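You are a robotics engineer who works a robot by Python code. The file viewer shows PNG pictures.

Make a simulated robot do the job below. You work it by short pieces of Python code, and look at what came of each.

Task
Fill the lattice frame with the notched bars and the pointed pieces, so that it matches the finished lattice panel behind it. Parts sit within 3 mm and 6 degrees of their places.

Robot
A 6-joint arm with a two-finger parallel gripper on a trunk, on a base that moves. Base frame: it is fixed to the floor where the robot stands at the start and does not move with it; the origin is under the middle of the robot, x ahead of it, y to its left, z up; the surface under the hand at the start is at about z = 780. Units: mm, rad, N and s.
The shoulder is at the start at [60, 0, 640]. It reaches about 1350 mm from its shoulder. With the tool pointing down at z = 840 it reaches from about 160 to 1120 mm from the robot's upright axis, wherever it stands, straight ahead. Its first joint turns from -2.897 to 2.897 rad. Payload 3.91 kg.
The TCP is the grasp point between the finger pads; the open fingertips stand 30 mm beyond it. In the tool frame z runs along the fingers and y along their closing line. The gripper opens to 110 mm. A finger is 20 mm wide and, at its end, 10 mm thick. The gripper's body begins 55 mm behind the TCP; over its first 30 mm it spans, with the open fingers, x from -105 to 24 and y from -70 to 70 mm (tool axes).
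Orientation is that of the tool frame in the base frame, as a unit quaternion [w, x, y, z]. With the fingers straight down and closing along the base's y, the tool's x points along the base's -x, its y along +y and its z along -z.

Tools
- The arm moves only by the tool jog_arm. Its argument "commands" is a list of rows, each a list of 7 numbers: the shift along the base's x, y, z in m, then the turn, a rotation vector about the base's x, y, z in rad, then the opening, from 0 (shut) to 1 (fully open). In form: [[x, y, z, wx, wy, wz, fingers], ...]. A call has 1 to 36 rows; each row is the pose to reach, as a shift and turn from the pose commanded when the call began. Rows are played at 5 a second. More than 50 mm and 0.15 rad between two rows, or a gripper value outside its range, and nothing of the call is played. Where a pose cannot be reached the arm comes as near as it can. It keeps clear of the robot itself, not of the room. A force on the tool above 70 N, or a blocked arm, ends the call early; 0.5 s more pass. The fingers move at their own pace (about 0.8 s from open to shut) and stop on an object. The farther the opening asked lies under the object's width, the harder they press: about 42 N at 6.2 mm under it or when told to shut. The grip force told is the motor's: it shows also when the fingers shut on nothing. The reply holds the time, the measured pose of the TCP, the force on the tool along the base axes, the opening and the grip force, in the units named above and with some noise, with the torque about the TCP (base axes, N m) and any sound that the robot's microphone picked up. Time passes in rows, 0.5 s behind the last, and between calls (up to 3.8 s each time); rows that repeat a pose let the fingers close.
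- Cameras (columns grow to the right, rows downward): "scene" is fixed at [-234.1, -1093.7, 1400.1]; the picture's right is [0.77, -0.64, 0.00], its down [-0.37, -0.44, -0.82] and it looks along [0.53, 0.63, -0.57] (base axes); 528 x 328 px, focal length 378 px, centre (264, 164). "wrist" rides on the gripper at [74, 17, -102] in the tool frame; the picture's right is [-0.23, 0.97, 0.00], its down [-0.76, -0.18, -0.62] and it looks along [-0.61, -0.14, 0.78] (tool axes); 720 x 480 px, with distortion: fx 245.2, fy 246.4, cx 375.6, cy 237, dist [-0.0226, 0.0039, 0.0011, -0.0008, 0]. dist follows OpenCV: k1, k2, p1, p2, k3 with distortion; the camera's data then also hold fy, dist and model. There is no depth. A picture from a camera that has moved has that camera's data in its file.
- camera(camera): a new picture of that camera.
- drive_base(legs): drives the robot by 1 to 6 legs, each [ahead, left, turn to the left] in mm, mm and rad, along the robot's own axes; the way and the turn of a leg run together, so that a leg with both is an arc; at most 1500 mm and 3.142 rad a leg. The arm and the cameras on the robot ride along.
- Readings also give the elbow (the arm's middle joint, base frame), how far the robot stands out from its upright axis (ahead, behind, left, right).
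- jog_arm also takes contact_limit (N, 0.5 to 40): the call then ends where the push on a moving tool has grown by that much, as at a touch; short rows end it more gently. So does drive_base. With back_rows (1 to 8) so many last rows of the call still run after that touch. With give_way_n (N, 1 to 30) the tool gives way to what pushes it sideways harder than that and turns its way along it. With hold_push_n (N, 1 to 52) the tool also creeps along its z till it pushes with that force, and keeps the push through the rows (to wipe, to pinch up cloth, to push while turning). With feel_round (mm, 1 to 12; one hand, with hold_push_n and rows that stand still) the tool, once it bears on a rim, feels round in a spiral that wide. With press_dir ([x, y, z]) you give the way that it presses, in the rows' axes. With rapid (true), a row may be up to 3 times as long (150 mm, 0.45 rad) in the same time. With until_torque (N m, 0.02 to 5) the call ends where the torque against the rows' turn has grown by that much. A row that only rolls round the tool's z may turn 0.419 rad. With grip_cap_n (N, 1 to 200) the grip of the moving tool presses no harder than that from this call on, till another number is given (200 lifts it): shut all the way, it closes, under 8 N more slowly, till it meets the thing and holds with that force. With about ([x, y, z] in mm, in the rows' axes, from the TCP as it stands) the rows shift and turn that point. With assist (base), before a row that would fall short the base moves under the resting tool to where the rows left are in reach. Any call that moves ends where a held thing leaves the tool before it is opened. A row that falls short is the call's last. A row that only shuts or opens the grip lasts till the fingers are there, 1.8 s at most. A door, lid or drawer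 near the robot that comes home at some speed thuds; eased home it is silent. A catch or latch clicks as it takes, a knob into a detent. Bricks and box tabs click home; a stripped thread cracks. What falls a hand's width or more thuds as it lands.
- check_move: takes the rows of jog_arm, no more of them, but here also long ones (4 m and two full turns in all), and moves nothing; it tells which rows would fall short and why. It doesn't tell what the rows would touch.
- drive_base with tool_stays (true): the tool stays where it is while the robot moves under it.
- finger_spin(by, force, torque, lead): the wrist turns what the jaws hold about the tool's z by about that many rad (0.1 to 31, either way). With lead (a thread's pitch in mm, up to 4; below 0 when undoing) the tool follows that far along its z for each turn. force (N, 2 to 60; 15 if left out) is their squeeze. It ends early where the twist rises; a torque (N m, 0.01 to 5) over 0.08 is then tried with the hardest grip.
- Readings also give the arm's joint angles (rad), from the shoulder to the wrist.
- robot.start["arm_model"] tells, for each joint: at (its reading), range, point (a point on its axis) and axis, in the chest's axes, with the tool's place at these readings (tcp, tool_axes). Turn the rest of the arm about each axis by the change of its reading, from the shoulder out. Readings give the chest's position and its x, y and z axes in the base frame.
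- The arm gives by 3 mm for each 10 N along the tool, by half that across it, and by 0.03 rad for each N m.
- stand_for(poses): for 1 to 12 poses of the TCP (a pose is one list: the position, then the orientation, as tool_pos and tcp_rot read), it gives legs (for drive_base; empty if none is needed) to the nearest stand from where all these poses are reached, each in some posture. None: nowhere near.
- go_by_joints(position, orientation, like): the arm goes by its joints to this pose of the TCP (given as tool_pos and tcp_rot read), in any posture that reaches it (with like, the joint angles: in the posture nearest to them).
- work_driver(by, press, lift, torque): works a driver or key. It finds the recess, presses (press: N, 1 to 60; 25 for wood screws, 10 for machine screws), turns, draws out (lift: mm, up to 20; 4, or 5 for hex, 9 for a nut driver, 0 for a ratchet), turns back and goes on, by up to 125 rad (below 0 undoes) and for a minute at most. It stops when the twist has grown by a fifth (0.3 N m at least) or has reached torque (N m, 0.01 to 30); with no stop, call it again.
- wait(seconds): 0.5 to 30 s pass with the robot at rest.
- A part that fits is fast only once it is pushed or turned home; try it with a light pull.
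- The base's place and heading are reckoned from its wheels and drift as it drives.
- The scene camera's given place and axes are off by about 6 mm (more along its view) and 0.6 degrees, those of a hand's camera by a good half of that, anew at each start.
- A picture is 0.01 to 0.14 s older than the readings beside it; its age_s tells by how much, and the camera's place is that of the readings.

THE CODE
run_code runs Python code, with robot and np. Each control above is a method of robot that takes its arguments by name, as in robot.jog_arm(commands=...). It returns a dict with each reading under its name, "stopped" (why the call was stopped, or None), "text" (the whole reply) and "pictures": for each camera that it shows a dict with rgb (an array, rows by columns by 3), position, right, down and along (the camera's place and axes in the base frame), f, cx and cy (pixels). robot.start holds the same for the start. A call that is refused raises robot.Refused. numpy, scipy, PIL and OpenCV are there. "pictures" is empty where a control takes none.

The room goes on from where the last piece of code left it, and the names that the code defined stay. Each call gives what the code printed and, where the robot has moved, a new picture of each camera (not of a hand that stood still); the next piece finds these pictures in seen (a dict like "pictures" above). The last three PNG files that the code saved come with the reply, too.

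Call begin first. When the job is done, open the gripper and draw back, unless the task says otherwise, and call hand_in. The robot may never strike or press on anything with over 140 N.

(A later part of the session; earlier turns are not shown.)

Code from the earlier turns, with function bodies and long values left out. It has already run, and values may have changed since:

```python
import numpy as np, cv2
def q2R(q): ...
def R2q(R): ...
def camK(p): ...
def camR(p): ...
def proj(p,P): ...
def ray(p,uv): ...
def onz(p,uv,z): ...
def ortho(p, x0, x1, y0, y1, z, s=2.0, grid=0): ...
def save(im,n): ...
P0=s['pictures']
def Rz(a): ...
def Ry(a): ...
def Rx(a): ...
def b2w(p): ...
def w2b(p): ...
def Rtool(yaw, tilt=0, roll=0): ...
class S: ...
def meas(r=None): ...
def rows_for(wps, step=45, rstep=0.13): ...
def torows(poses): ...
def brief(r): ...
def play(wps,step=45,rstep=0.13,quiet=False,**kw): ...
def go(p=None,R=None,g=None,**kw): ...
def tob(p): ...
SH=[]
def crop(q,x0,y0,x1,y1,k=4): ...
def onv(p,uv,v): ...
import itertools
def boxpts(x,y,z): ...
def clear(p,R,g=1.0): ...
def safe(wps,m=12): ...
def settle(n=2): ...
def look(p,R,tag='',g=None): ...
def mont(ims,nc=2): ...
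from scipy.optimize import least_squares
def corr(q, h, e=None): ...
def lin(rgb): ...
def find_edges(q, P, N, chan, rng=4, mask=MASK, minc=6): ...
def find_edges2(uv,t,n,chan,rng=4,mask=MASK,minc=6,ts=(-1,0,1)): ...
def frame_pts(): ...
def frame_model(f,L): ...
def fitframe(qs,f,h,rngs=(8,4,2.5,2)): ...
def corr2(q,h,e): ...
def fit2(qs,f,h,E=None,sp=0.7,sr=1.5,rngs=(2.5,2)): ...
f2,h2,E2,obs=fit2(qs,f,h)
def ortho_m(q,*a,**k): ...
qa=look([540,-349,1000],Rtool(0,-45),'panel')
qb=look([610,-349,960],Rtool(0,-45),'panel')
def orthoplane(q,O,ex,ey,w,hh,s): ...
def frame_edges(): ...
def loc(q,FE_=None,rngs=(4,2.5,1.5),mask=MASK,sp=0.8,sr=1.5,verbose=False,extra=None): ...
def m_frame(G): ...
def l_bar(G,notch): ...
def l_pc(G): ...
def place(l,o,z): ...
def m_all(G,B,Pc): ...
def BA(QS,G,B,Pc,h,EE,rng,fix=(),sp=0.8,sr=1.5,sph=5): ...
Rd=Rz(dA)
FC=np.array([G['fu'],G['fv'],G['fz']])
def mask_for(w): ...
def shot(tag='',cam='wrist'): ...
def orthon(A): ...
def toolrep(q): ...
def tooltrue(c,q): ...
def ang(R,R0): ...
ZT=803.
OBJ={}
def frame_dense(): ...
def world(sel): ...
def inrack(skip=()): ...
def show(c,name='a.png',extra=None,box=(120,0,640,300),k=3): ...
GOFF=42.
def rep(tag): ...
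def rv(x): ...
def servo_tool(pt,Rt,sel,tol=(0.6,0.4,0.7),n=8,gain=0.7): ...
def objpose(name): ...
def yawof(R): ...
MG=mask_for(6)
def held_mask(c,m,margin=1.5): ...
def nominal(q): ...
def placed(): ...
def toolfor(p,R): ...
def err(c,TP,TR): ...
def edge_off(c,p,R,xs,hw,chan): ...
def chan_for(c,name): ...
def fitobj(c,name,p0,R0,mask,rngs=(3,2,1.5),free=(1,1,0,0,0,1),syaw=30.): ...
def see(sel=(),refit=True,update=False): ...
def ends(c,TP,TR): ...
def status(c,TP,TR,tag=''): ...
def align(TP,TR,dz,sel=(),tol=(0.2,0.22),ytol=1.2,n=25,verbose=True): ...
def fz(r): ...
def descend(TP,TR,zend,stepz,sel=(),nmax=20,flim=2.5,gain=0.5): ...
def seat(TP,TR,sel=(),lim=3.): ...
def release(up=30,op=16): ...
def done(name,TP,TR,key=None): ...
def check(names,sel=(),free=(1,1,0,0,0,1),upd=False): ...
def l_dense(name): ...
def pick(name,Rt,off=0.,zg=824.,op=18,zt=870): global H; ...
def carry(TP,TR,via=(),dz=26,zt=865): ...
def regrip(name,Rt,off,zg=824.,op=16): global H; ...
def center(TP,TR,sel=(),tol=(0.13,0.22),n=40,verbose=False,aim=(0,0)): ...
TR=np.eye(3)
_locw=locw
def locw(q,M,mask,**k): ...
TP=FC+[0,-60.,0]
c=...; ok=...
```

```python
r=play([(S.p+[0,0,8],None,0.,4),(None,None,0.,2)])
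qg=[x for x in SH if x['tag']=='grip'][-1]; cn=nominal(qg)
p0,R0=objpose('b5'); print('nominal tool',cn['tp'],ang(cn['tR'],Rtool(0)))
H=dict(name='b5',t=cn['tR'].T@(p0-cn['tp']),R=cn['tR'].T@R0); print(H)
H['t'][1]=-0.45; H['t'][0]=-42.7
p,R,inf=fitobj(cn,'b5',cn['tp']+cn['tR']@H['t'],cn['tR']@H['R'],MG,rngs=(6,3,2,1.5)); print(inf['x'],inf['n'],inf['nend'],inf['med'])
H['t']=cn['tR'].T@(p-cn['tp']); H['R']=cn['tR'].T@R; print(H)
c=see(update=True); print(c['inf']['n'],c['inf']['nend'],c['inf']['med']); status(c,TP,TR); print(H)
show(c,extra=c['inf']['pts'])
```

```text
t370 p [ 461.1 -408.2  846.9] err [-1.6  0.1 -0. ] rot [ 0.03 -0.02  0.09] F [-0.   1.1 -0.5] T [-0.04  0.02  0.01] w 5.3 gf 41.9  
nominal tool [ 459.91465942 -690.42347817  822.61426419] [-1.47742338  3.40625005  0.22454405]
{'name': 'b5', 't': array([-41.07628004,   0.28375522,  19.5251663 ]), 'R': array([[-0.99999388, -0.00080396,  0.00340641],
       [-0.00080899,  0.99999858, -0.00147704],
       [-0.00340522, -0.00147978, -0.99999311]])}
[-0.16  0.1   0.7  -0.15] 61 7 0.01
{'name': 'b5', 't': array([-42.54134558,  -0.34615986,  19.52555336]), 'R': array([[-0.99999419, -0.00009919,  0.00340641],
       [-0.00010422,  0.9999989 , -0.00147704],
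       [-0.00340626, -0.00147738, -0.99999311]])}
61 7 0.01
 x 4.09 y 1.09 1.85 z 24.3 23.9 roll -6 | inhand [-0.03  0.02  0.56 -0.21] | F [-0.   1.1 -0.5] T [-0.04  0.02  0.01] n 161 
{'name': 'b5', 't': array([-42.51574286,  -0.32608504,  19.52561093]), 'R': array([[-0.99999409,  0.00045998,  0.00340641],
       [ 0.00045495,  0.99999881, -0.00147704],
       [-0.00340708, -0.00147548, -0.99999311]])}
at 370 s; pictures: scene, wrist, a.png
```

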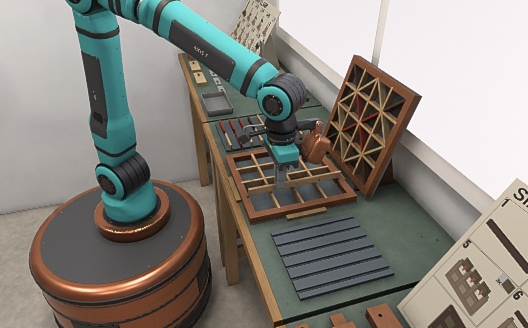

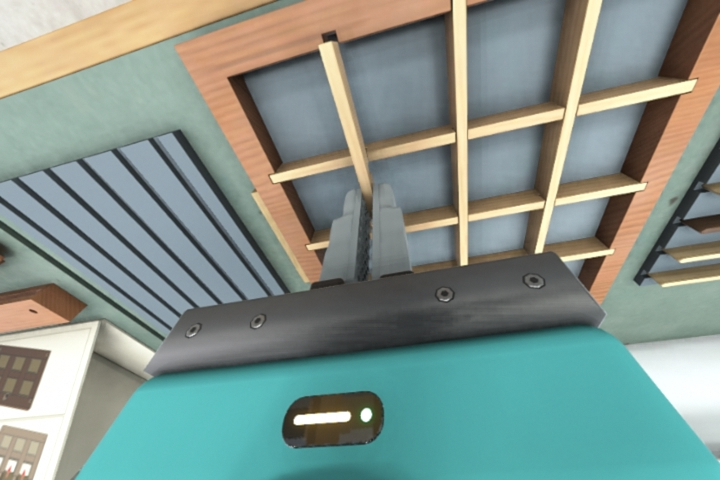

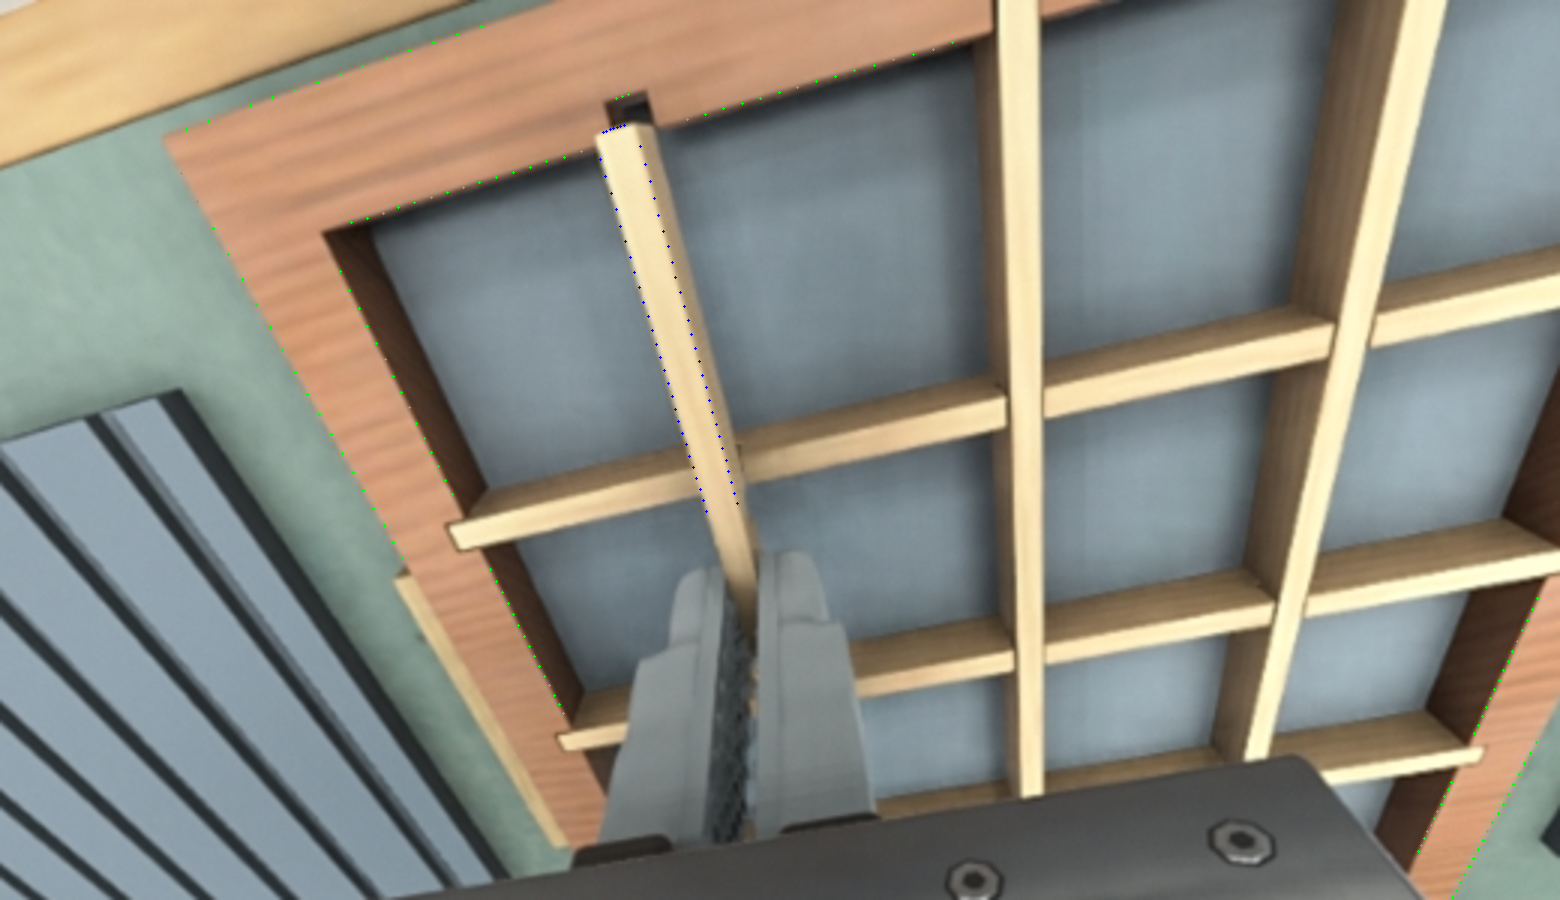

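```python
_see=see
def see(sel=(),refit=True,update=False):
    c=_see(sel,refit,update)
    if refit: assert c['inf']['n']>=14 and c['inf']['med']<0.3,('in-hand fit poor',c['inf']['n'],c['inf']['med'])
    return c
c,ok=align(TP,TR,22.5,tol=(0.25,0.3),verbose=False); status(c,TP,TR,str(ok))
if ok: c,ok=descend(TP,TR,16,1.3)
if ok: c,ok=descend(TP,TR,12,2.0)
if ok: c,ok=descend(TP,TR,7,1.2)
if ok: c,ok=descend(TP,TR,1.5,2.5)
print(ok); show(c,extra=c['inf']['pts'])
```

```text
True x -0.10 y 0.18 -0.07 z 23.1 22.0 roll -3 | inhand [ 0.05 -0.02 -0.5  -0.2 ] | F [ 0.5 -0.7  1.1] T [ 0.    0.02 -0.01] n 165 
 dn0 x 0.10 y -0.11 -0.46 z 22.2 21.1 roll -2 | inhand [ 0.05 -0.   -0.35 -0.2 ] | F [-0.  -1.2  0.5] T [-0.01 -0.05  0.  ] n 164 
 dn1 x 0.22 y -0.24 -0.63 z 20.9 19.8 roll -3 | inhand [ 0.05  0.02 -0.11 -0.2 ] | F [-0.3  0.8  0.1] T [-0.01 -0.01 -0.03] n 164 
 dn2 x 0.35 y -0.43 -0.77 z 19.5 18.5 roll -2 | inhand [ 0.06  0.02 -0.16 -0.19] | F [ 0.   0.2 -0.6] T [0.   0.04 0.01] n 161 
 dn3 x -0.51 y -0.19 -0.38 z 18.5 17.2 roll -2 | inhand [ 0.05  0.06  0.67 -0.2 ] | F [0.1 0.5 0.3] T [0.01 0.01 0.04] n 165 
 dn4 x -0.10 y 0.28 -0.13 z 16.1 15.0 roll -3 | inhand [ 0.05  0.06  0.57 -0.19] | F [ 0.  -0.3  0.2] T [ 0.   -0.01  0.01] n 163 
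 dn0 x 0.16 y 0.00 -0.24 z 15.3 14.2 roll -3 | inhand [ 0.06  0.04  0.37 -0.19] | F [ 0.1 -0.6 -0.3] T [-0.    0.01  0.03] n 160 
 dn1 x 0.29 y -0.13 -0.31 z 12.8 11.8 roll -2 | inhand [ 0.05  0.06  0.6  -0.19] | F [-0.4  0.5 -0.5] T [0.02 0.01 0.01] n 159 
 dn0 x 0.42 y -0.13 -0.34 z 11.5 10.4 roll -2 | inhand [ 0.03  0.04  0.36 -0.18] | F [-0.1  0.3  0.1] T [ 0.   -0.01  0.09] n 158 
 dn1 x 0.53 y 0.44 0.02 z 10.9 10.1 roll -3 | inhand [ 0.01  0.05  0.24 -0.18] | F [-0.3 -1.   1.1] T [-0.01 -0.    0.  ] n 158 
 dn2 x 0.54 y 0.26 -0.06 z 9.5 8.7 roll -2 | inhand [-0.    0.02 -0.25 -0.18] | F [-1.2 -0.6 -0.1] T [-0.01 -0.03 -0.01] n 158 
 dn3 x -0.16 y 0.36 -0.01 z 8.8 7.7 roll -3 | inhand [ 0.07 -0.01 -0.59 -0.17] | F [0.2 0.2 0.6] T [ 0.01 -0.02  0.03] n 159 
 dn4 x -0.10 y 0.21 -0.17 z 7.4 6.4 roll -3 | inhand [ 0.08 -0.01 -0.55 -0.18] | F [ 0.8 -0.3  0.6] T [-0.01  0.01  0.  ] n 159 
 dn0 x 0.16 y -0.10 -0.23 z 4.4 3.5 roll -3 | inhand [ 0.02  0.04  0.08 -0.18] | F [-0.1 -0.3 -0.4] T [-0.01 -0.01  0.05] n 157 
 dn1 x -0.48 y 0.04 -0.23 z 1.8 0.8 roll -3 | inhand [ 0.11  0.   -0.24 -0.18] | F [ 1.3 -0.5  1.4] T [-0.    0.01  0.01] n 156 
True
at 395 s; pictures: scene, wrist, a.png
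```

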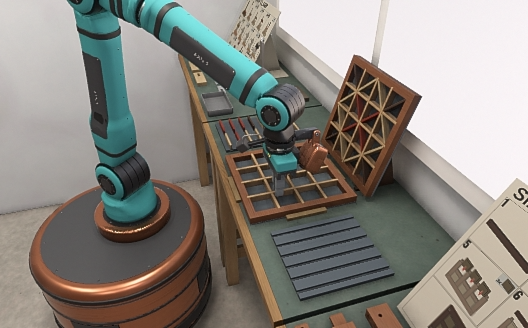

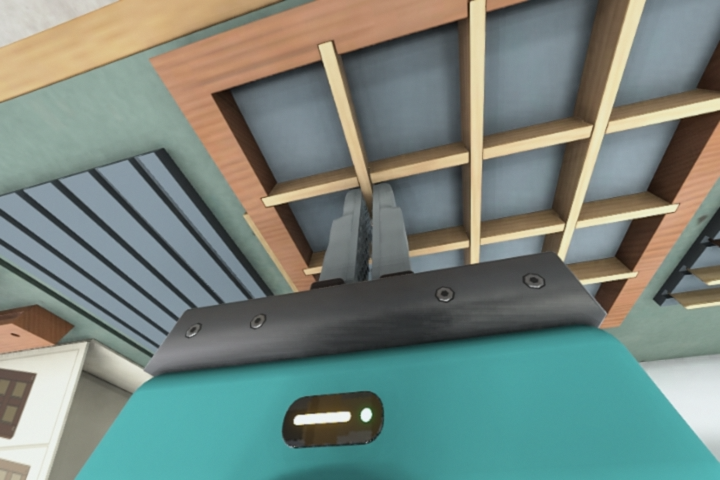

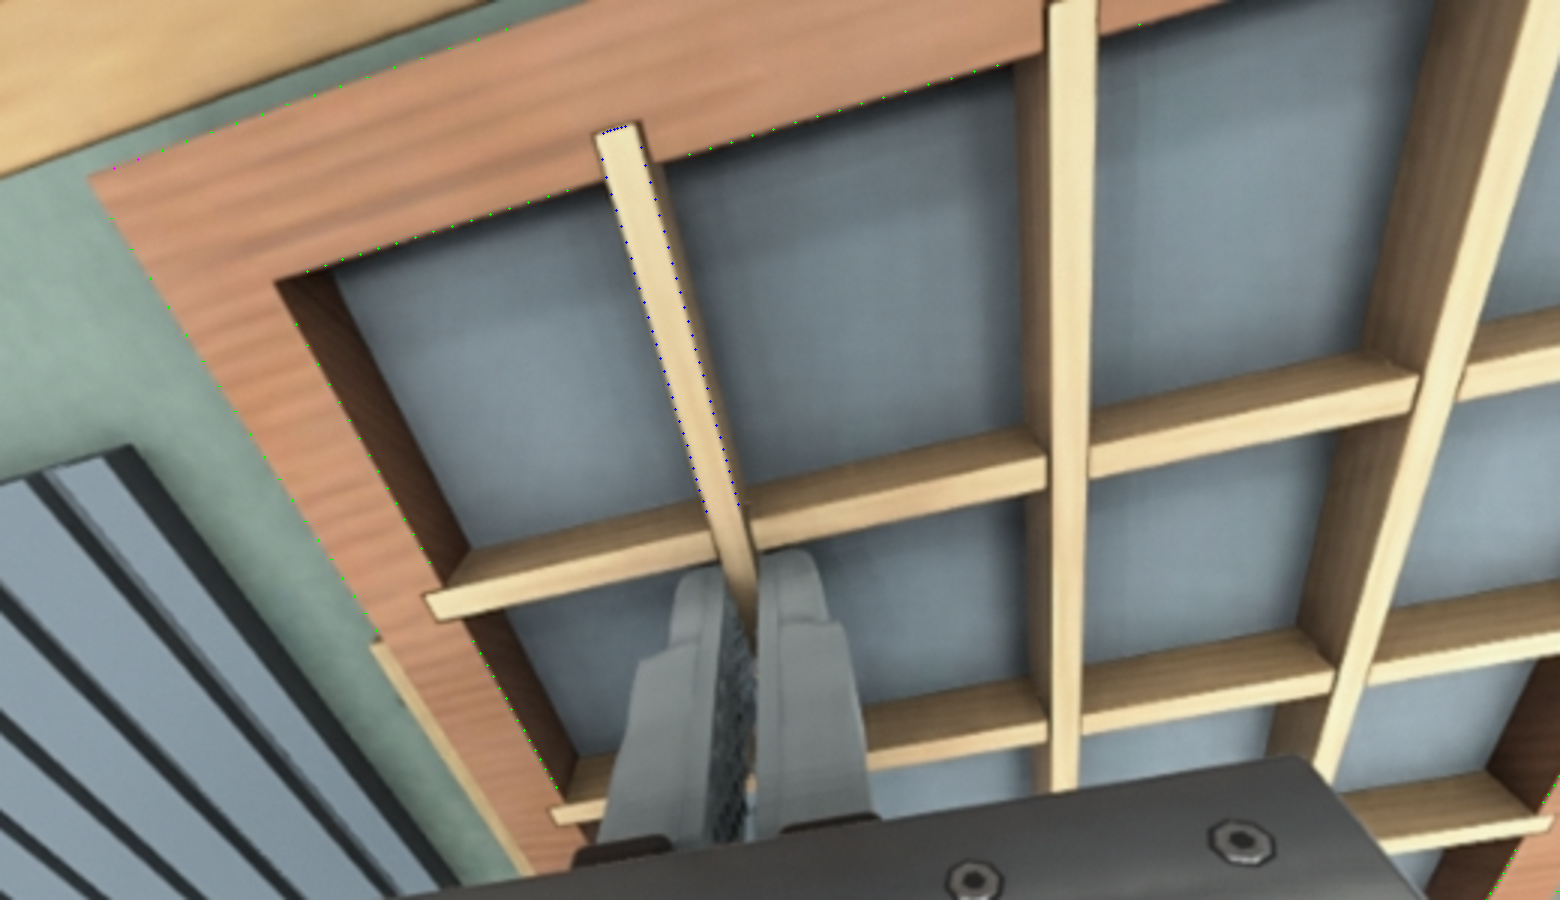

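```python
c,ok=center(TP,TR,tol=(0.35,0.18),n=25); release(45); done('b5',TP,TR,(0,-1))
BN=['b2','b0','b1','b5','b3','b4']
look([480,-330,940],Rtool(0,5)); c=check(BN,free=(0,1,1,0,1,1)); show(c,extra=c['opts'])
scs=[(shot('s','scene'),meas())]
look([510,-340,940],Rtool(-90,5)); c=check(BN,free=(0,1,1,0,1,1))
scs.append((shot('s','scene'),meas()))
# panel plane from the earlier close pictures
def m_panel(x):
    M=frame_dense(); L=M[:,:3]-FC; R=Rz(x[4]/1000)@Ry(-np.radians(x[3]))
    return L@R.T+x[:3],M[:,3:]@R.T,R
x=np.array([699,-350,932,74,0.])
cs=[nominal(qa),nominal(qb)]
def find3(c,P,N,Z,im,rng,mask):
    uv=proj(c,P); t=proj(c,P+np.cross(N,Z)*.5)-uv; t/=np.linalg.norm(t,axis=1,keepdims=True)
    n=np.c_[-t[:,1],t[:,0]]; n*=np.sign(((proj(c,P+N*.5)-uv)*n).sum(1))[:,None]
    return find_edges2(uv,t,n,im,rng,mask,3)
# use the bar crossings, read off the rectified picture
O=np.array([692,-349,932.]);ex=np.array([0,-1,0.]);ey=np.array([0.274,0,0.962])
px={(60,60):(351,381),(60,0):(558,381),(60,-60):(765,381),(0,60):(350,587),(0,0):(557,587),(0,-60):(764,587),(-60,60):(349,794),(-60,0):(556,794),(-60,-60):(763,794),(-135,135):(92,1051),(-135,-135):(1020,1051)}
# that picture was made before the last 2.3 mrad squaring and with the older camera fit
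qo=dict(qa)
for k in('position','right','down','along'): qo[k]=qa[k]@Rd.T
co=corr(qo,h2); L=np.array([[a,b,0] for a,b in px]); UV=proj(co,np.array([O+ex*(u/3.5-160)+ey*(160-v/3.5) for u,v in px.values()]))
sol=least_squares(lambda x:(proj(cs[0],L@(Rz(x[4]/1000)@Ry(-np.radians(x[3]))).T+x[:3])-UV).ravel(),x); x=sol.x; print('panel',x.round(1),abs(sol.fun).max())
PAN=x; Rp=Rz(x[4]/1000)@Ry(-np.radians(x[3])); print(np.array([[-135,0,0],[135,0,0]])@Rp.T+x[:3])
im=crop(qb,160,0,600,280,3).copy()
for p in proj(cs[1],L@Rp.T+x[:3]): cv2.circle(im,tuple(((p-[160,0]+.5)*3).astype(int)),3,(0,0,255),-1)
save(im,'b.png')
```

```text
centre11 x -0.01 y 0.33 0.01 z 1.3 0.6 roll -3 | inhand [ 0.03  0.04 -0.14 -0.18] | F [-0.   0.1 -0.1] T [-0.03 -0.05  0.02] n 156 
t402 p [ 457.1 -408.   869.4] err [-1.3  2.9  0.7] rot [0.21 0.25 0.07] F [-0.2 -0.4  0.5] T [-0.    0.01 -0.01] w 15.8 gf 0.2  
t404 p [ 477.5 -329.6  940.1] err [-2.5  0.4  0.1] rot [ 0.01  0.15 -0.12] F [-0.1 -0.8  0.2] T [ 0.    0.04 -0.03] w 15.8 gf 0.0  
  b2 [-0.04 -0.59 -2.81 -0.29 -0.06] 236 32 0.08
  b0 [ 0.15 -0.67 -3.   -0.79 -0.02] 210 32 0.04
  b1 [ 0.25 -0.57 -6.27 -3.59  0.05] 113 20 0.06
  b5 [-1.01 -1.65 -3.48 -0.35 -0.01] 131 7 0.01
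  b3 [-0.02 -1.46 -4.45  0.4  -0.02] 160 7 0.1
  b4 [ 0.2  -1.46 -6.65 -0.01  0.02] 181 7 0.1
t407 p [ 508.4 -338.8  941.2] err [-1.6  1.2  1.2] rot [ 0.05 -0.05 -0.08] F [ 0.2 -0.   0.3] T [0.01 0.04 0.01] w 15.8 gf 0.0  
  b2 [-0.41 -0.68 -5.96  1.53 -0.03] 141 19 0.0
  b0 [-0.14 -0.69 -6.74  1.15 -0.02] 147 19 0.01
  b1 [-0.   -0.2  -1.19  0.4  -0.01] 222 25 0.1
  b5 [-0.34 -0.27  2.04 -2.33 -0.  ] 121 14 0.08
  b3 [ 0.23 -0.43  0.45 -0.18 -0.03] 218 14 0.1
  b4 [ 0.2  -0.25 -1.87  1.35 -0.06] 218 14 0.01
panel [ 694.4 -350.2  923.7   74.5    0.7] 0.2674630652114729
[[ 658.28164587 -350.26519183  793.61868783]
 [ 730.5824527  -350.21566851 1053.75824822]]
at 407 s; pictures: scene, wrist, a.png, b.png
```

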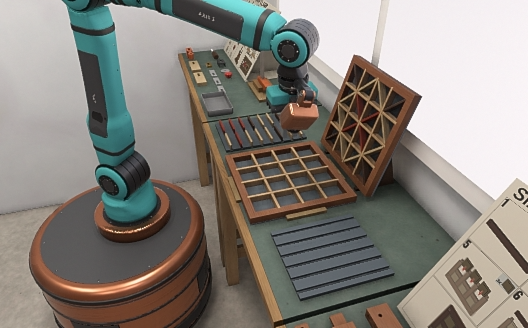

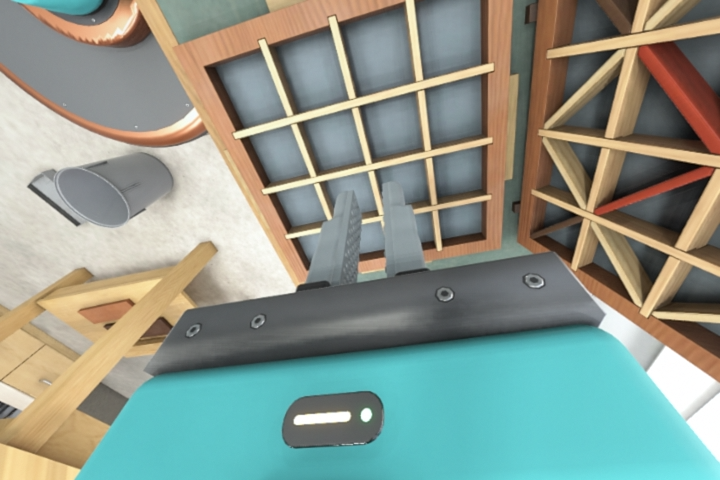

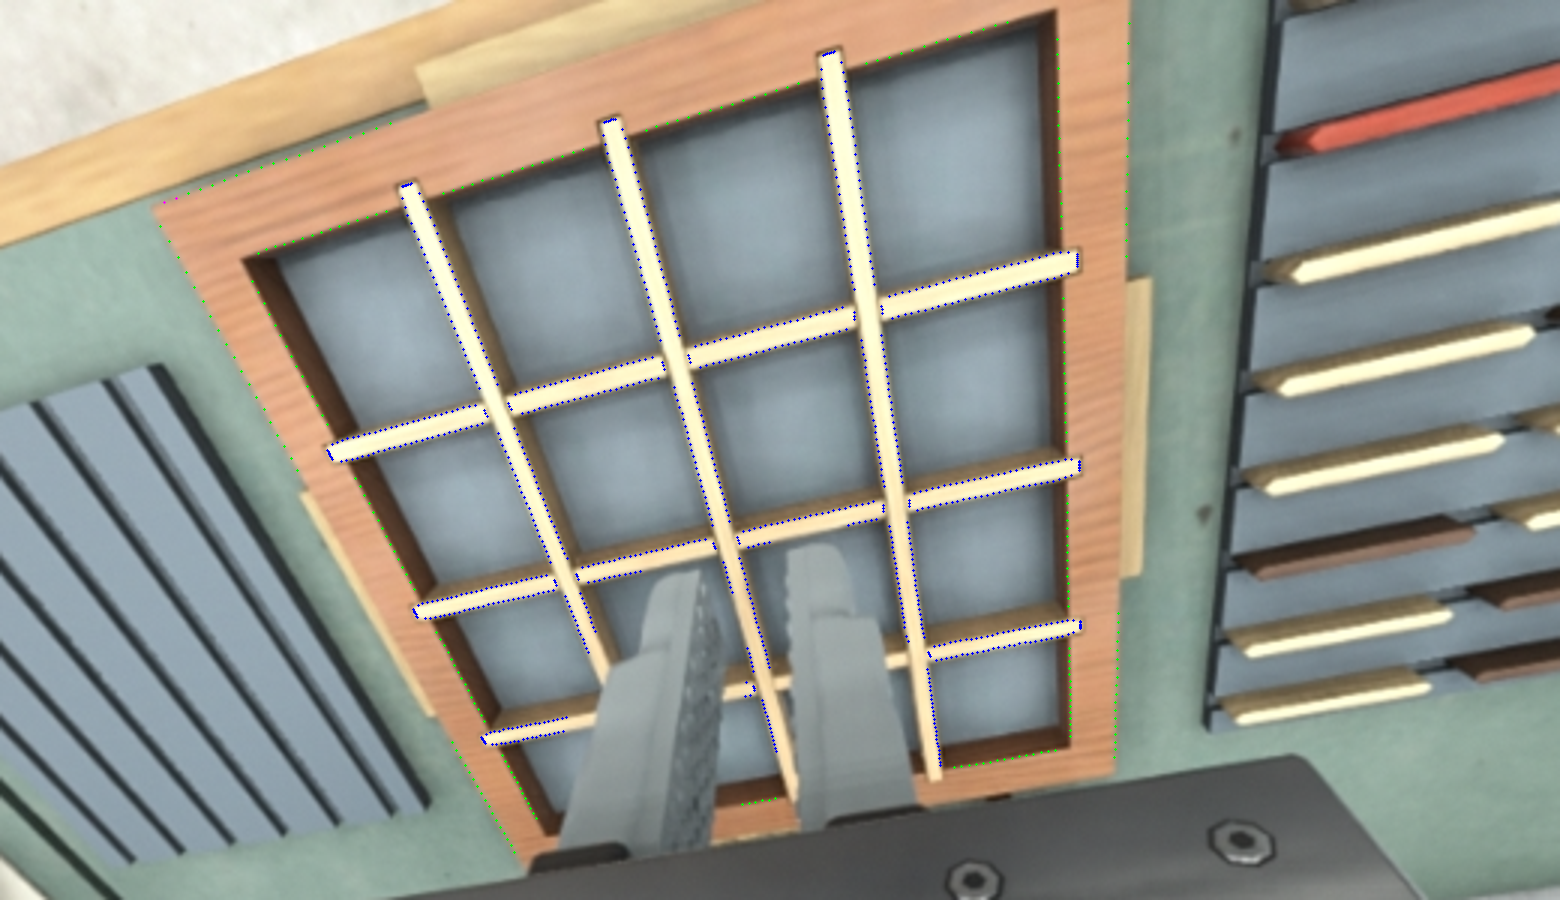

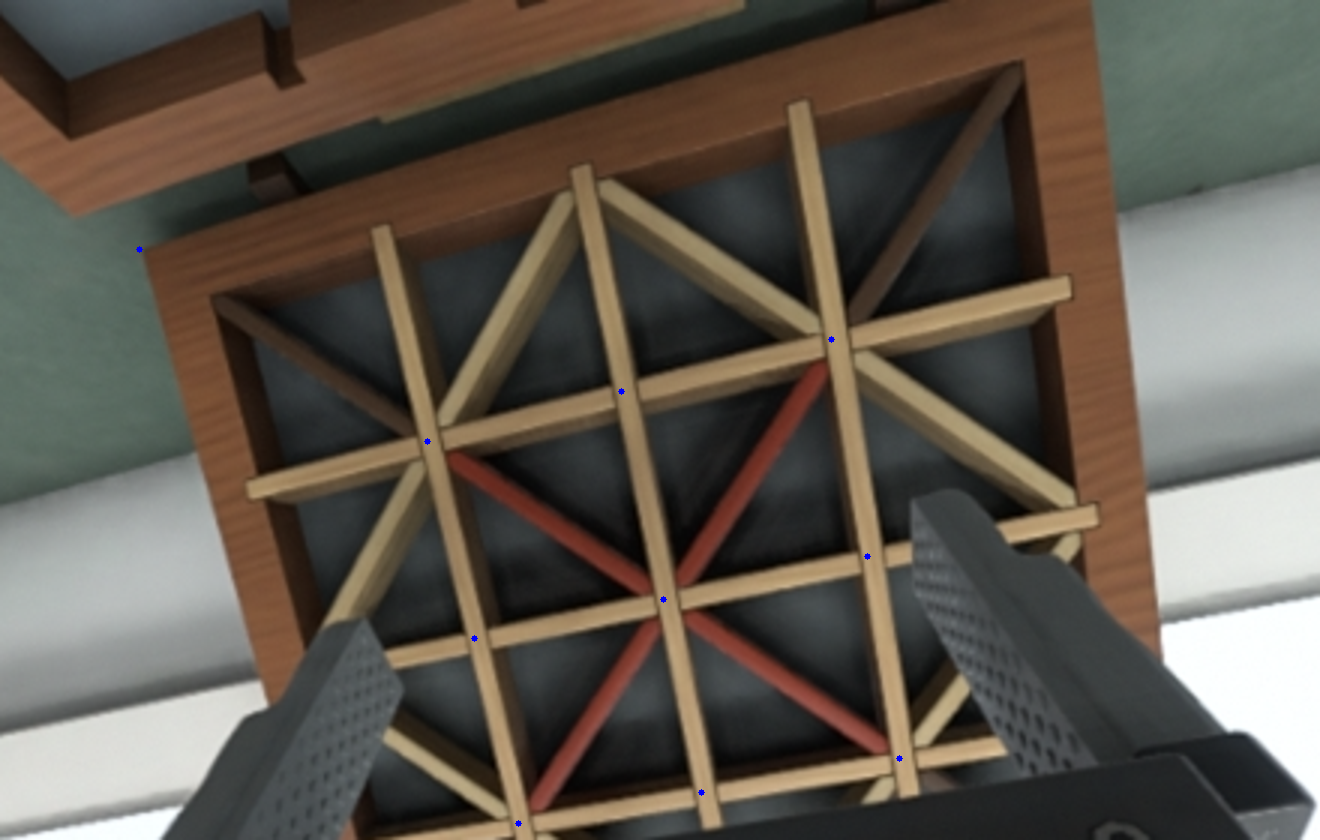

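```python
camc=np.array([74,17,-102.]); cr,cd,ca=np.array([-0.23,0.97,0]),np.array([-0.76,-0.18,-0.62]),np.array([-0.61,-0.14,0.78])
BOX={'body':boxpts((-30,24),(-72,72),(-110,-55)),
 'lamp1':boxpts((-105,-30),(-38,38),(-85,-50)),'lamp2':boxpts((-118,-30),(-38,38),(-160,-85)),
 'cam':np.array([camc+a*cr+b*cd+d*ca for a,b,d in boxpts((-16,16),(-16,16),(-32,0))]),
 'fing':boxpts((-10,10),(-18,18),(-55,30))}
def drawhand(sc,p,R,box,k=6):
    im=crop(sc,*box,k).copy()
    for nme,B in BOX.items():
        uv=(proj(sc,B@R.T+p)-box[:2]+.5)*k
        for i,j in itertools.combinations(range(8),2):
            if bin(i^j).count('1')==1: cv2.line(im,tuple(uv[i].astype(int)),tuple(uv[j].astype(int)),(255,255,0),1)
    return im
look([470,-400,930],Rtool(-45)); scs.append((shot('s','scene'),meas()))
look([470,-400,930],Rtool(45)); scs.append((shot('s','scene'),meas()))
ims=[]
for sc,(p,R) in scs:
    cx,cy=proj(sc,p+[0,0,60]).astype(int); ims.append(drawhand(sc,p,R,(cx-60,cy-55,cx+60,cy+45)))
save(mont(ims),'a.png')
```

```text
t409 p [ 469.5 -397.5  929. ] err [-0.5  2.5 -1. ] rot [0.02 0.11 0.13] F [ 0.3 -0.4  0.5] T [0.02 0.01 0.01] w 15.8 gf 0.0  
t412 p [ 470.1 -398.5  930.1] err [0.1 1.5 0.1] rot [-0.1   0.35  0.01] F [ 0.4 -0.2  0.6] T [-0.01  0.02  0.02] w 15.8 gf 0.1
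at 412 s; pictures: scene, wrist, a.png
```

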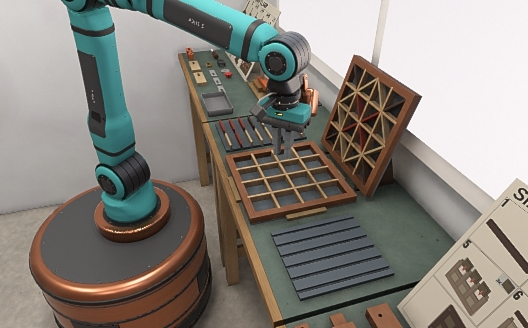

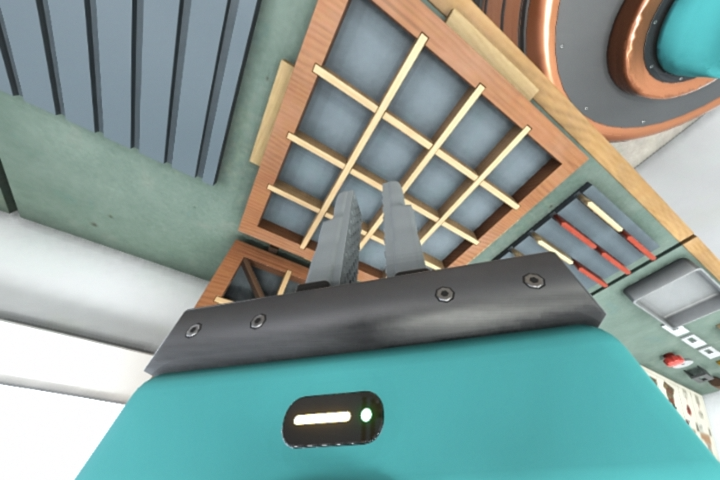

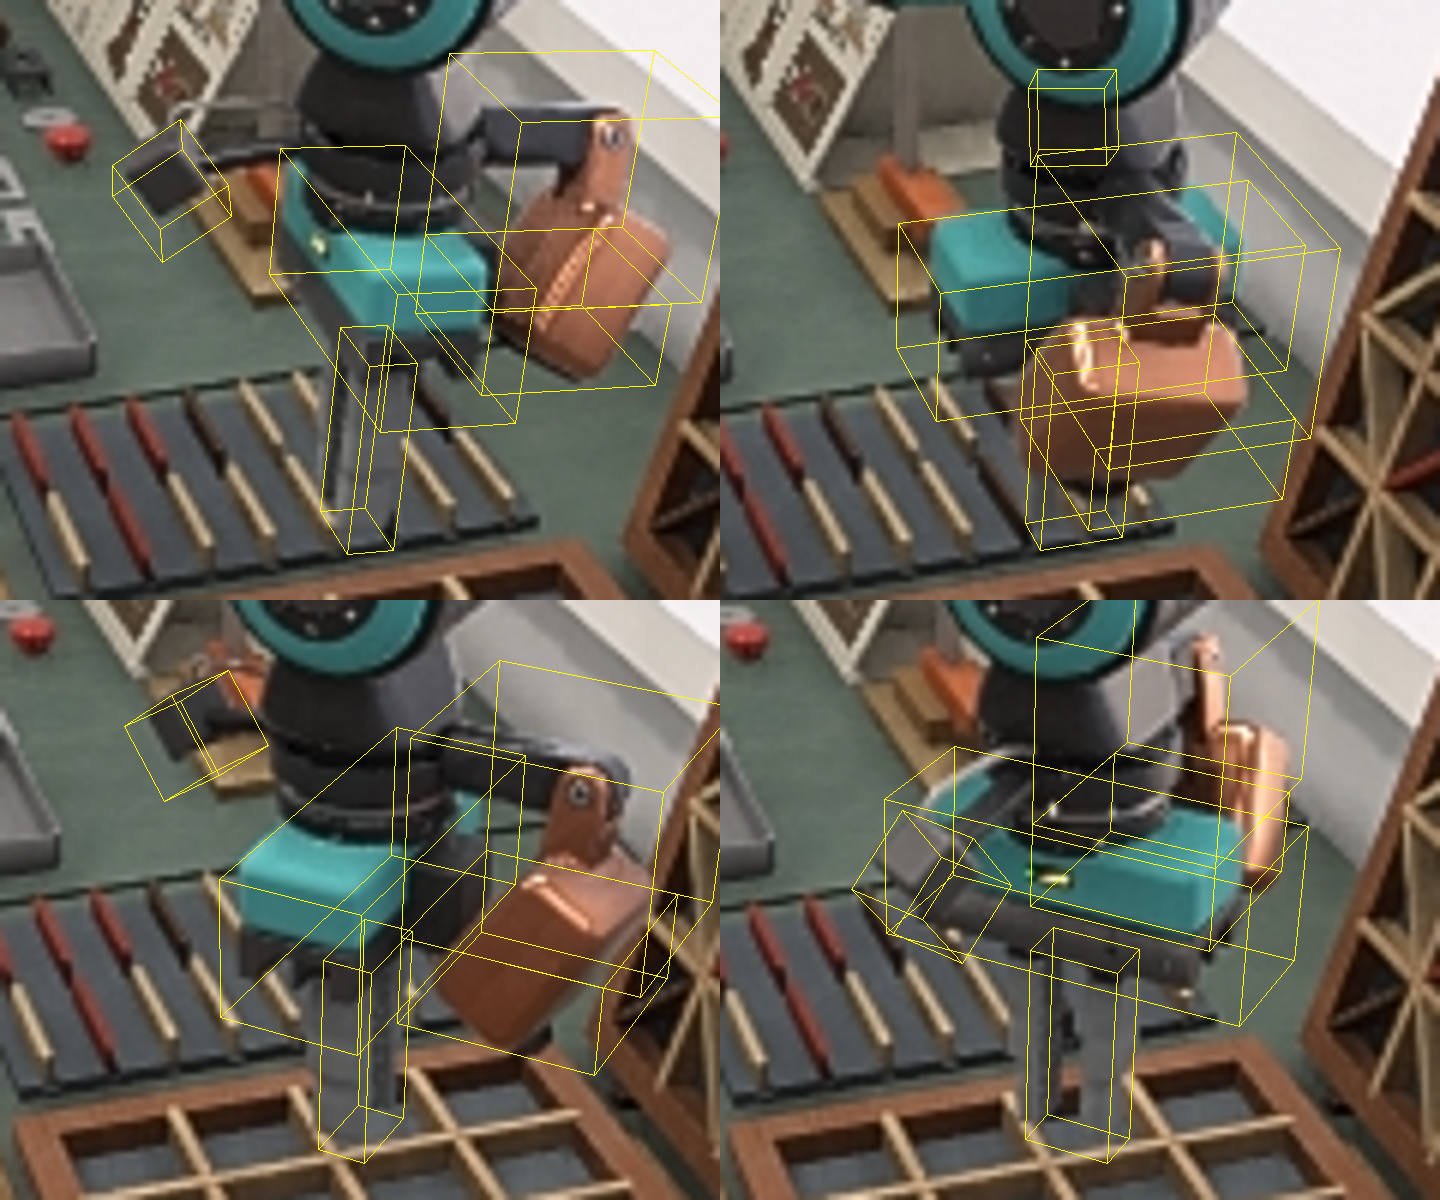

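```python
look([490,-340,900],Rtool(45)); c=check(BN,free=(0,1,0,0,0,1),upd=False)
sv=[x for x in SH if x['tag']=='chk'][-3:]+[x for x in SH if x['tag']==''][-3:]
acc={k:[] for k in BN}
for q in sv:
    m=mask_for(16); c=locw(q,world([]),m)
    for k in BN:
        p,R,inf=fitobj(c,k,*objpose(k),m,free=(0,1,0,0,0,1)); acc[k].append(np.r_[inf['x'],inf['n']])
for k in BN:
    A=np.array(acc[k]); print(k,A[:,0],A[:,1],A[:,3]); y,a=np.median(A[:,:2],0)
    p,R=objpose(k); p=p+R[:,1]*y; OBJ[k]['o']=np.array([p[0],p[1],OBJ[k]['o'][2]+a])
    OBJ[k]['l']=np.array([(t,sg*2.98,0,sg) for t in np.arange(-108,109,4.) if min(abs(t-c_) for c_ in(-60,0,60))>9 for sg in(1,-1)])
def edgepts(B,n=7):
    return np.vstack([np.linspace(B[i],B[j],n) for i,j in itertools.combinations(range(8),2) if bin(i^j).count('1')==1])
HAND=np.vstack([edgepts(BOX[k],9) for k in('body','lamp1','lamp2','cam')]+[edgepts(boxpts((-45,45),(-45,45),(-270,-110)))])
def clear(p,R,g=1.0):
    w=g*55+14
    P=np.vstack([HAND,boxpts((-10,10),(-w,w),(-55,30))])@R.T+p
    L=(P-PAN[:3])@Rp
    d=np.maximum(np.c_[abs(L[:,0])-135,abs(L[:,1])-135,L[:,2]],0)
    return np.linalg.norm(d,axis=1).min().round(1), P[:len(HAND),2].min().round(1)
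CELLS={}
for a in(-90,-30,30,90):
    for b in(90,30,-30,-90):
        d=(a-60*np.sign(a))*(b-60*np.sign(b)); col='R' if abs(a)+abs(b)==60 else 'D' if abs(a)+abs(b)==180 else 'L'
        CELLS[(a,b)]=(45 if d>0 else -45,col)
for (a,b),(y,col) in CELLS.items():
    if a<30: continue
    o=[]
    for yy,t in [(y,0),(y,-15),(y,-20),(y,-25),(y-180*np.sign(y),0),(y-180*np.sign(y),10)]:
        R=Rtool(yy,t); p=FC+[a,b,-9]-R[:,2]*30; o.append((int(yy),t,float(clear(p,R,0.15)[0])))
    print((a,b),col,o)
sc=scs[0][0]; print('rod',onz(sc,[(262,88)],800), onz(tob(P0['wrist']),[(600,150)],810))
```

```text
t413 p [ 489.3 -338.2  900. ] err [-0.7  1.8  0. ] rot [-0.1   0.35  0.01] F [-0.3 -0.   0.3] T [-0.03 -0.01 -0.01] w 15.8 gf 0.0  
  b2 [-0.04  0.98 -0.07] 202 25 0.1
  b0 [ 0.01  0.74 -0.09] 197 26 0.1
  b1 [ 0.03  0.62 -0.05] 122 16 0.1
  b5 [-0.32 -1.81 -0.12] 171 7 0.08
  b3 [ 0.17 -0.59 -0.07] 145 7 0.0
  b4 [ 0.13  1.27 -0.03] 121 7 0.0
b2 [-0.1  -0.16 -0.04  0.01 -0.06 -0.04] [ 0.01 -0.58  0.98 -1.68  0.94  0.97] [236. 141. 202. 163. 236. 202.]
b0 [-0.09 -0.06  0.01  0.   -0.04  0.02] [ 0.24  0.23  0.75 -0.18  1.27  0.81] [209. 146. 195. 151. 182. 194.]
b1 [-0.09 -0.02  0.02 -0.01 -0.04  0.02] [0.2  0.56 0.68 0.21 1.41 0.61] [113. 222. 121. 194.  70. 121.]
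b5 [-0.35 -0.2  -0.32 -0.2  -0.33 -0.33] [-1.71 -1.17 -1.81 -1.84 -2.47 -1.79] [128. 118. 171. 202. 170. 171.]
b3 [0.21 0.36 0.18 0.46 0.24 0.16] [-0.36 -0.04 -0.59 -0.38 -0.77 -0.71] [168. 218. 142. 218. 112. 142.]
b4 [0.08 0.21 0.13 0.35 0.09 0.12] [0.45 1.26 1.22 0.83 0.19 1.21] [170. 218. 121. 144. 124. 121.]
(30, 90) L [(-45, 0, 46.8), (-45, -15, 69.9), (-45, -20, 78.1), (-45, -25, 86.4), (135, 0, 80.1), (135, 10, 91.2)]
(30, 30) R [(45, 0, 46.8), (45, -15, 69.9), (45, -20, 78.1), (45, -25, 86.4), (-135, 0, 65.5), (-135, 10, 88.1)]
(30, -30) R [(-45, 0, 46.9), (-45, -15, 70.0), (-45, -20, 78.1), (-45, -25, 86.5), (135, 0, 80.2), (135, 10, 91.2)]
(30, -90) L [(45, 0, 46.8), (45, -15, 70.0), (45, -20, 78.1), (45, -25, 86.5), (-135, 0, 65.6), (-135, 10, 88.2)]
(90, 90) D [(45, 0, 0.0), (45, -15, 12.0), (45, -20, 20.2), (45, -25, 28.6), (-135, 0, 7.6), (-135, 10, 30.2)]
(90, 30) L [(-45, 0, 0.0), (-45, -15, 12.1), (-45, -20, 20.3), (-45, -25, 28.6), (135, 0, 22.3), (135, 10, 33.4)]
(90, -30) L [(45, 0, 0.0), (45, -15, 12.1), (45, -20, 20.3), (45, -25, 28.6), (-135, 0, 7.7), (-135, 10, 30.3)]
(90, -90) D [(-45, 0, 0.0), (-45, -15, 12.2), (-45, -20, 20.4), (-45, -25, 28.7), (135, 0, 22.4), (135, 10, 33.5)]
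rod [[604.40085018 225.75821719 800.        ]] [[615.92089467 242.74299091 810.        ]]
at 413 s; pictures: scene, wrist
```

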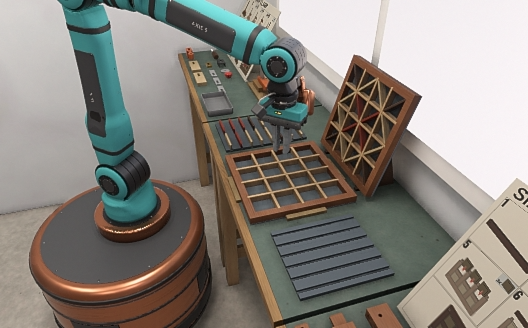

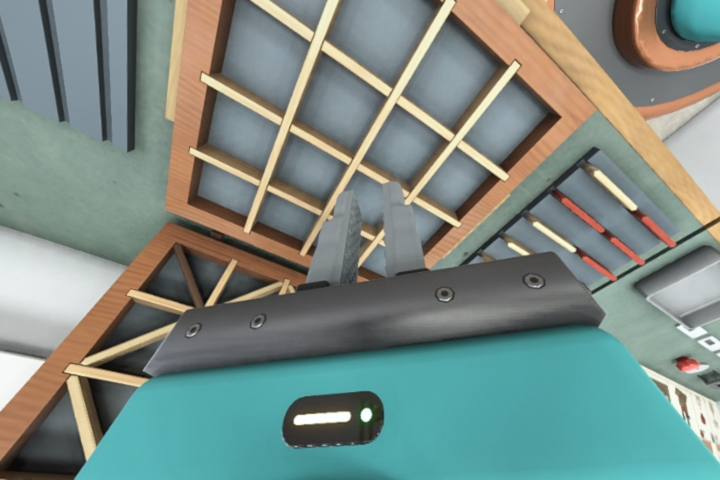

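```python
for k in OBJ:
    if k[0]=='p': OBJ[k]['o'][2]=-np.pi/2*1000
def chan_for(c,name):
    im=lin(c['rgb']); col=OBJ[name].get('col','L')
    return 0.5*(im[...,0]+im[...,1]) if col=='L' else (im[...,0]-0.4*im[...,2])*1.5
def fitobj(c,name,p0,R0,mask,rngs=(3,2,1.5),free=(1,1,0,0,0,1),syaw=30.):
    l=l_dense(name); im=chan_for(c,name); L=np.c_[l[:,:2],np.zeros(len(l))]; N=np.c_[l[:,2:],np.zeros(len(l))]
    fr=np.array(free,bool); sg=np.r_[np.array([3,3,1,5,5,syaw])[fr],0.5]
    def pose(x):
        y=np.zeros(6); y[fr]=x[:-1]; return p0+R0@y[:3],R0@rv(y[3:])
    x=np.zeros(fr.sum()+1); side=(abs(l[:,2])<.1)[:,None]; sw=side if name[0]=='b' else 1
    for rng in rngs:
        p,R=pose(x); uv,n,ok=find_edges(c,(L+N*sw*x[-1])@R.T+p,N@R.T,im,rng,mask,minc=4)
        def res(x):
            p,R=pose(x); return np.r_[np.nan_to_num(((proj(c,(L+N*sw*x[-1])[ok]@R.T+p)-uv[ok])*n[ok]).sum(1)),x/sg*0.3]
        sol=least_squares(res,x,loss='soft_l1',f_scale=0.3); x=sol.x
    p,R=pose(x)
    return p,R,dict(x=x.round(2),n=int(ok.sum()),med=round(float(np.median(abs(sol.fun))),2),pts=uv[ok],nend=int((ok&~side[:,0]).sum()))
HOLD=np.zeros((0,6))
def world(sel):
    M=[frame_dense(),HOLD]+[place(OBJ[k]['l'],OBJ[k]['o'],OBJ[k]['z']) for k in set(sel)|set(BN)]
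    return np.vstack(M)
def see(sel=(),refit=True,update=False):
    q=shot('held'); m=held_mask(nominal(q),MG)
    c=locw(q,world(sel),m)
    p=c['tp']+c['tR']@H['t']; R=c['tR']@H['R']
    p1,R1,inf=fitobj(c,H['name'],p,R,MG,free=(1,1,0,0,0,0)); c['inf']=inf
    if update:
        assert inf['n']>=18 and inf['nend']>=4 and inf['med']<0.3,('in-hand fit poor',inf)
        p=p1; H['t']=c['tR'].T@(p-c['tp'])
    c['op'],c['oR']=p,R
    return c
def pickp(name,tilt=0,op=17,zt=868):
    global H
    Rt=Rtool(-90,tilt); p0,R0=objpose(name); g=op/110
    dep=9.0 if tilt==0 else 7.0
    pg=p0-[0,0,dep]-Rt[:,2]*30+Rt[:,0]*0*tilt; ph=pg+[0,0,17]
    w=[]
    if S.p[2]<zt-1: w.append(([S.p[0],S.p[1],zt],None,g))
    w+=[([min(pg[0],530),-230,zt],Rt,g),([pg[0],pg[1],zt],Rt,g),(ph,Rt,g,2),(None,None,g,1)]
    print(' clearance',safe(w)); play(w,quiet=True)
    c=servo_tool(ph,Rt,inrack(),tol=(1.0,0.8,1.5))
    r=play([(S.p-[0,0,c['tp'][2]-pg[2]],None,g,5)],contact_limit=4,quiet=True); assert not r['stopped']
    c=servo_tool(pg,Rt,inrack(),tol=(0.9,0.5,0.9))
    play([(None,None,0.,1)],quiet=True); r=settle(2); brief(r)
    assert 3.0<r['gripper_width']<6.5
    q=shot('grip'); cn=nominal(q); H=dict(name=name,t=cn['tR'].T@(p0-cn['tp']),R=cn['tR'].T@R0)
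    c=locw(q,world(inrack([name])),held_mask(cn,MG))
    print(' loc',c['e'].round(1),c['n'],round(c['med'],2)); assert abs(c['e'][:3]).max()<2.6
    ey=c['tR']@np.array([0.001,1,0]); ex=np.cross(ey,[0,0,1]); ex/=np.linalg.norm(ex); R=np.c_[ex,ey,np.cross(ex,ey)]
    p=p0+ey*((c['tp']-p0)@ey-0.33)
    p,R,inf=fitobj(c,name,p,R,MG,rngs=(4,2,1.5),free=(1,1,0,0,0,0)); c['inf']=inf
    H=dict(name=name,t=c['tR'].T@(p-c['tp']),R=c['tR'].T@R)
    print(' grip',inf['x'],inf['n'],inf['nend'],inf['med'],'t',H['t'].round(2))
    assert inf['n']>=18 and inf['nend']>=4
    r=play([(S.p+[0,0,12],None,0.,4)],contact_limit=8,quiet=True); assert not r['stopped']
    r=play([([S.p[0],S.p[1],zt],None,0.,2),(None,None,0.,1)],quiet=True)
    c2=see(inrack([name])); print(' lifted',c2['inf']['x'],c2['inf']['n'],c2['inf']['med'],'w',r['gripper_width'])
    OBJ[name]['placed']=True
    return c
c=pickp('p8'); show(c,extra=c['inf']['pts'])
```

```text
clearance [105.5 890.8]
 servo 2 ep [ 0.05 -0.21  0.73] er [-2.2 -3.6  2.1] n 181 med 0.11
 servo 1 ep [-0.41  0.64  0.4 ] er [-2.4 -3.9  2.1] n 162 med 0.11
t424 p [393.8 -39.1 823.2] err [ 0.5  2.4 -0.4] rot [0.13 0.19 0.02] F [ 0.9 -0.1  0.3] T [-0.01  0.01  0.01] w 5.0 gf 41.9  
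 loc [-0.3 -0.6 -0.9 -0.3  1.7 -1.1] 157 0.1
 grip [-0.71 -0.26  0.09] 28 6 0.07 t [ 0.66 -0.59 21.04]
 lifted [ 0.09 -0.17  0.29] 28 0.1 w 5.0
at 426 s; pictures: scene, wrist, a.png
```

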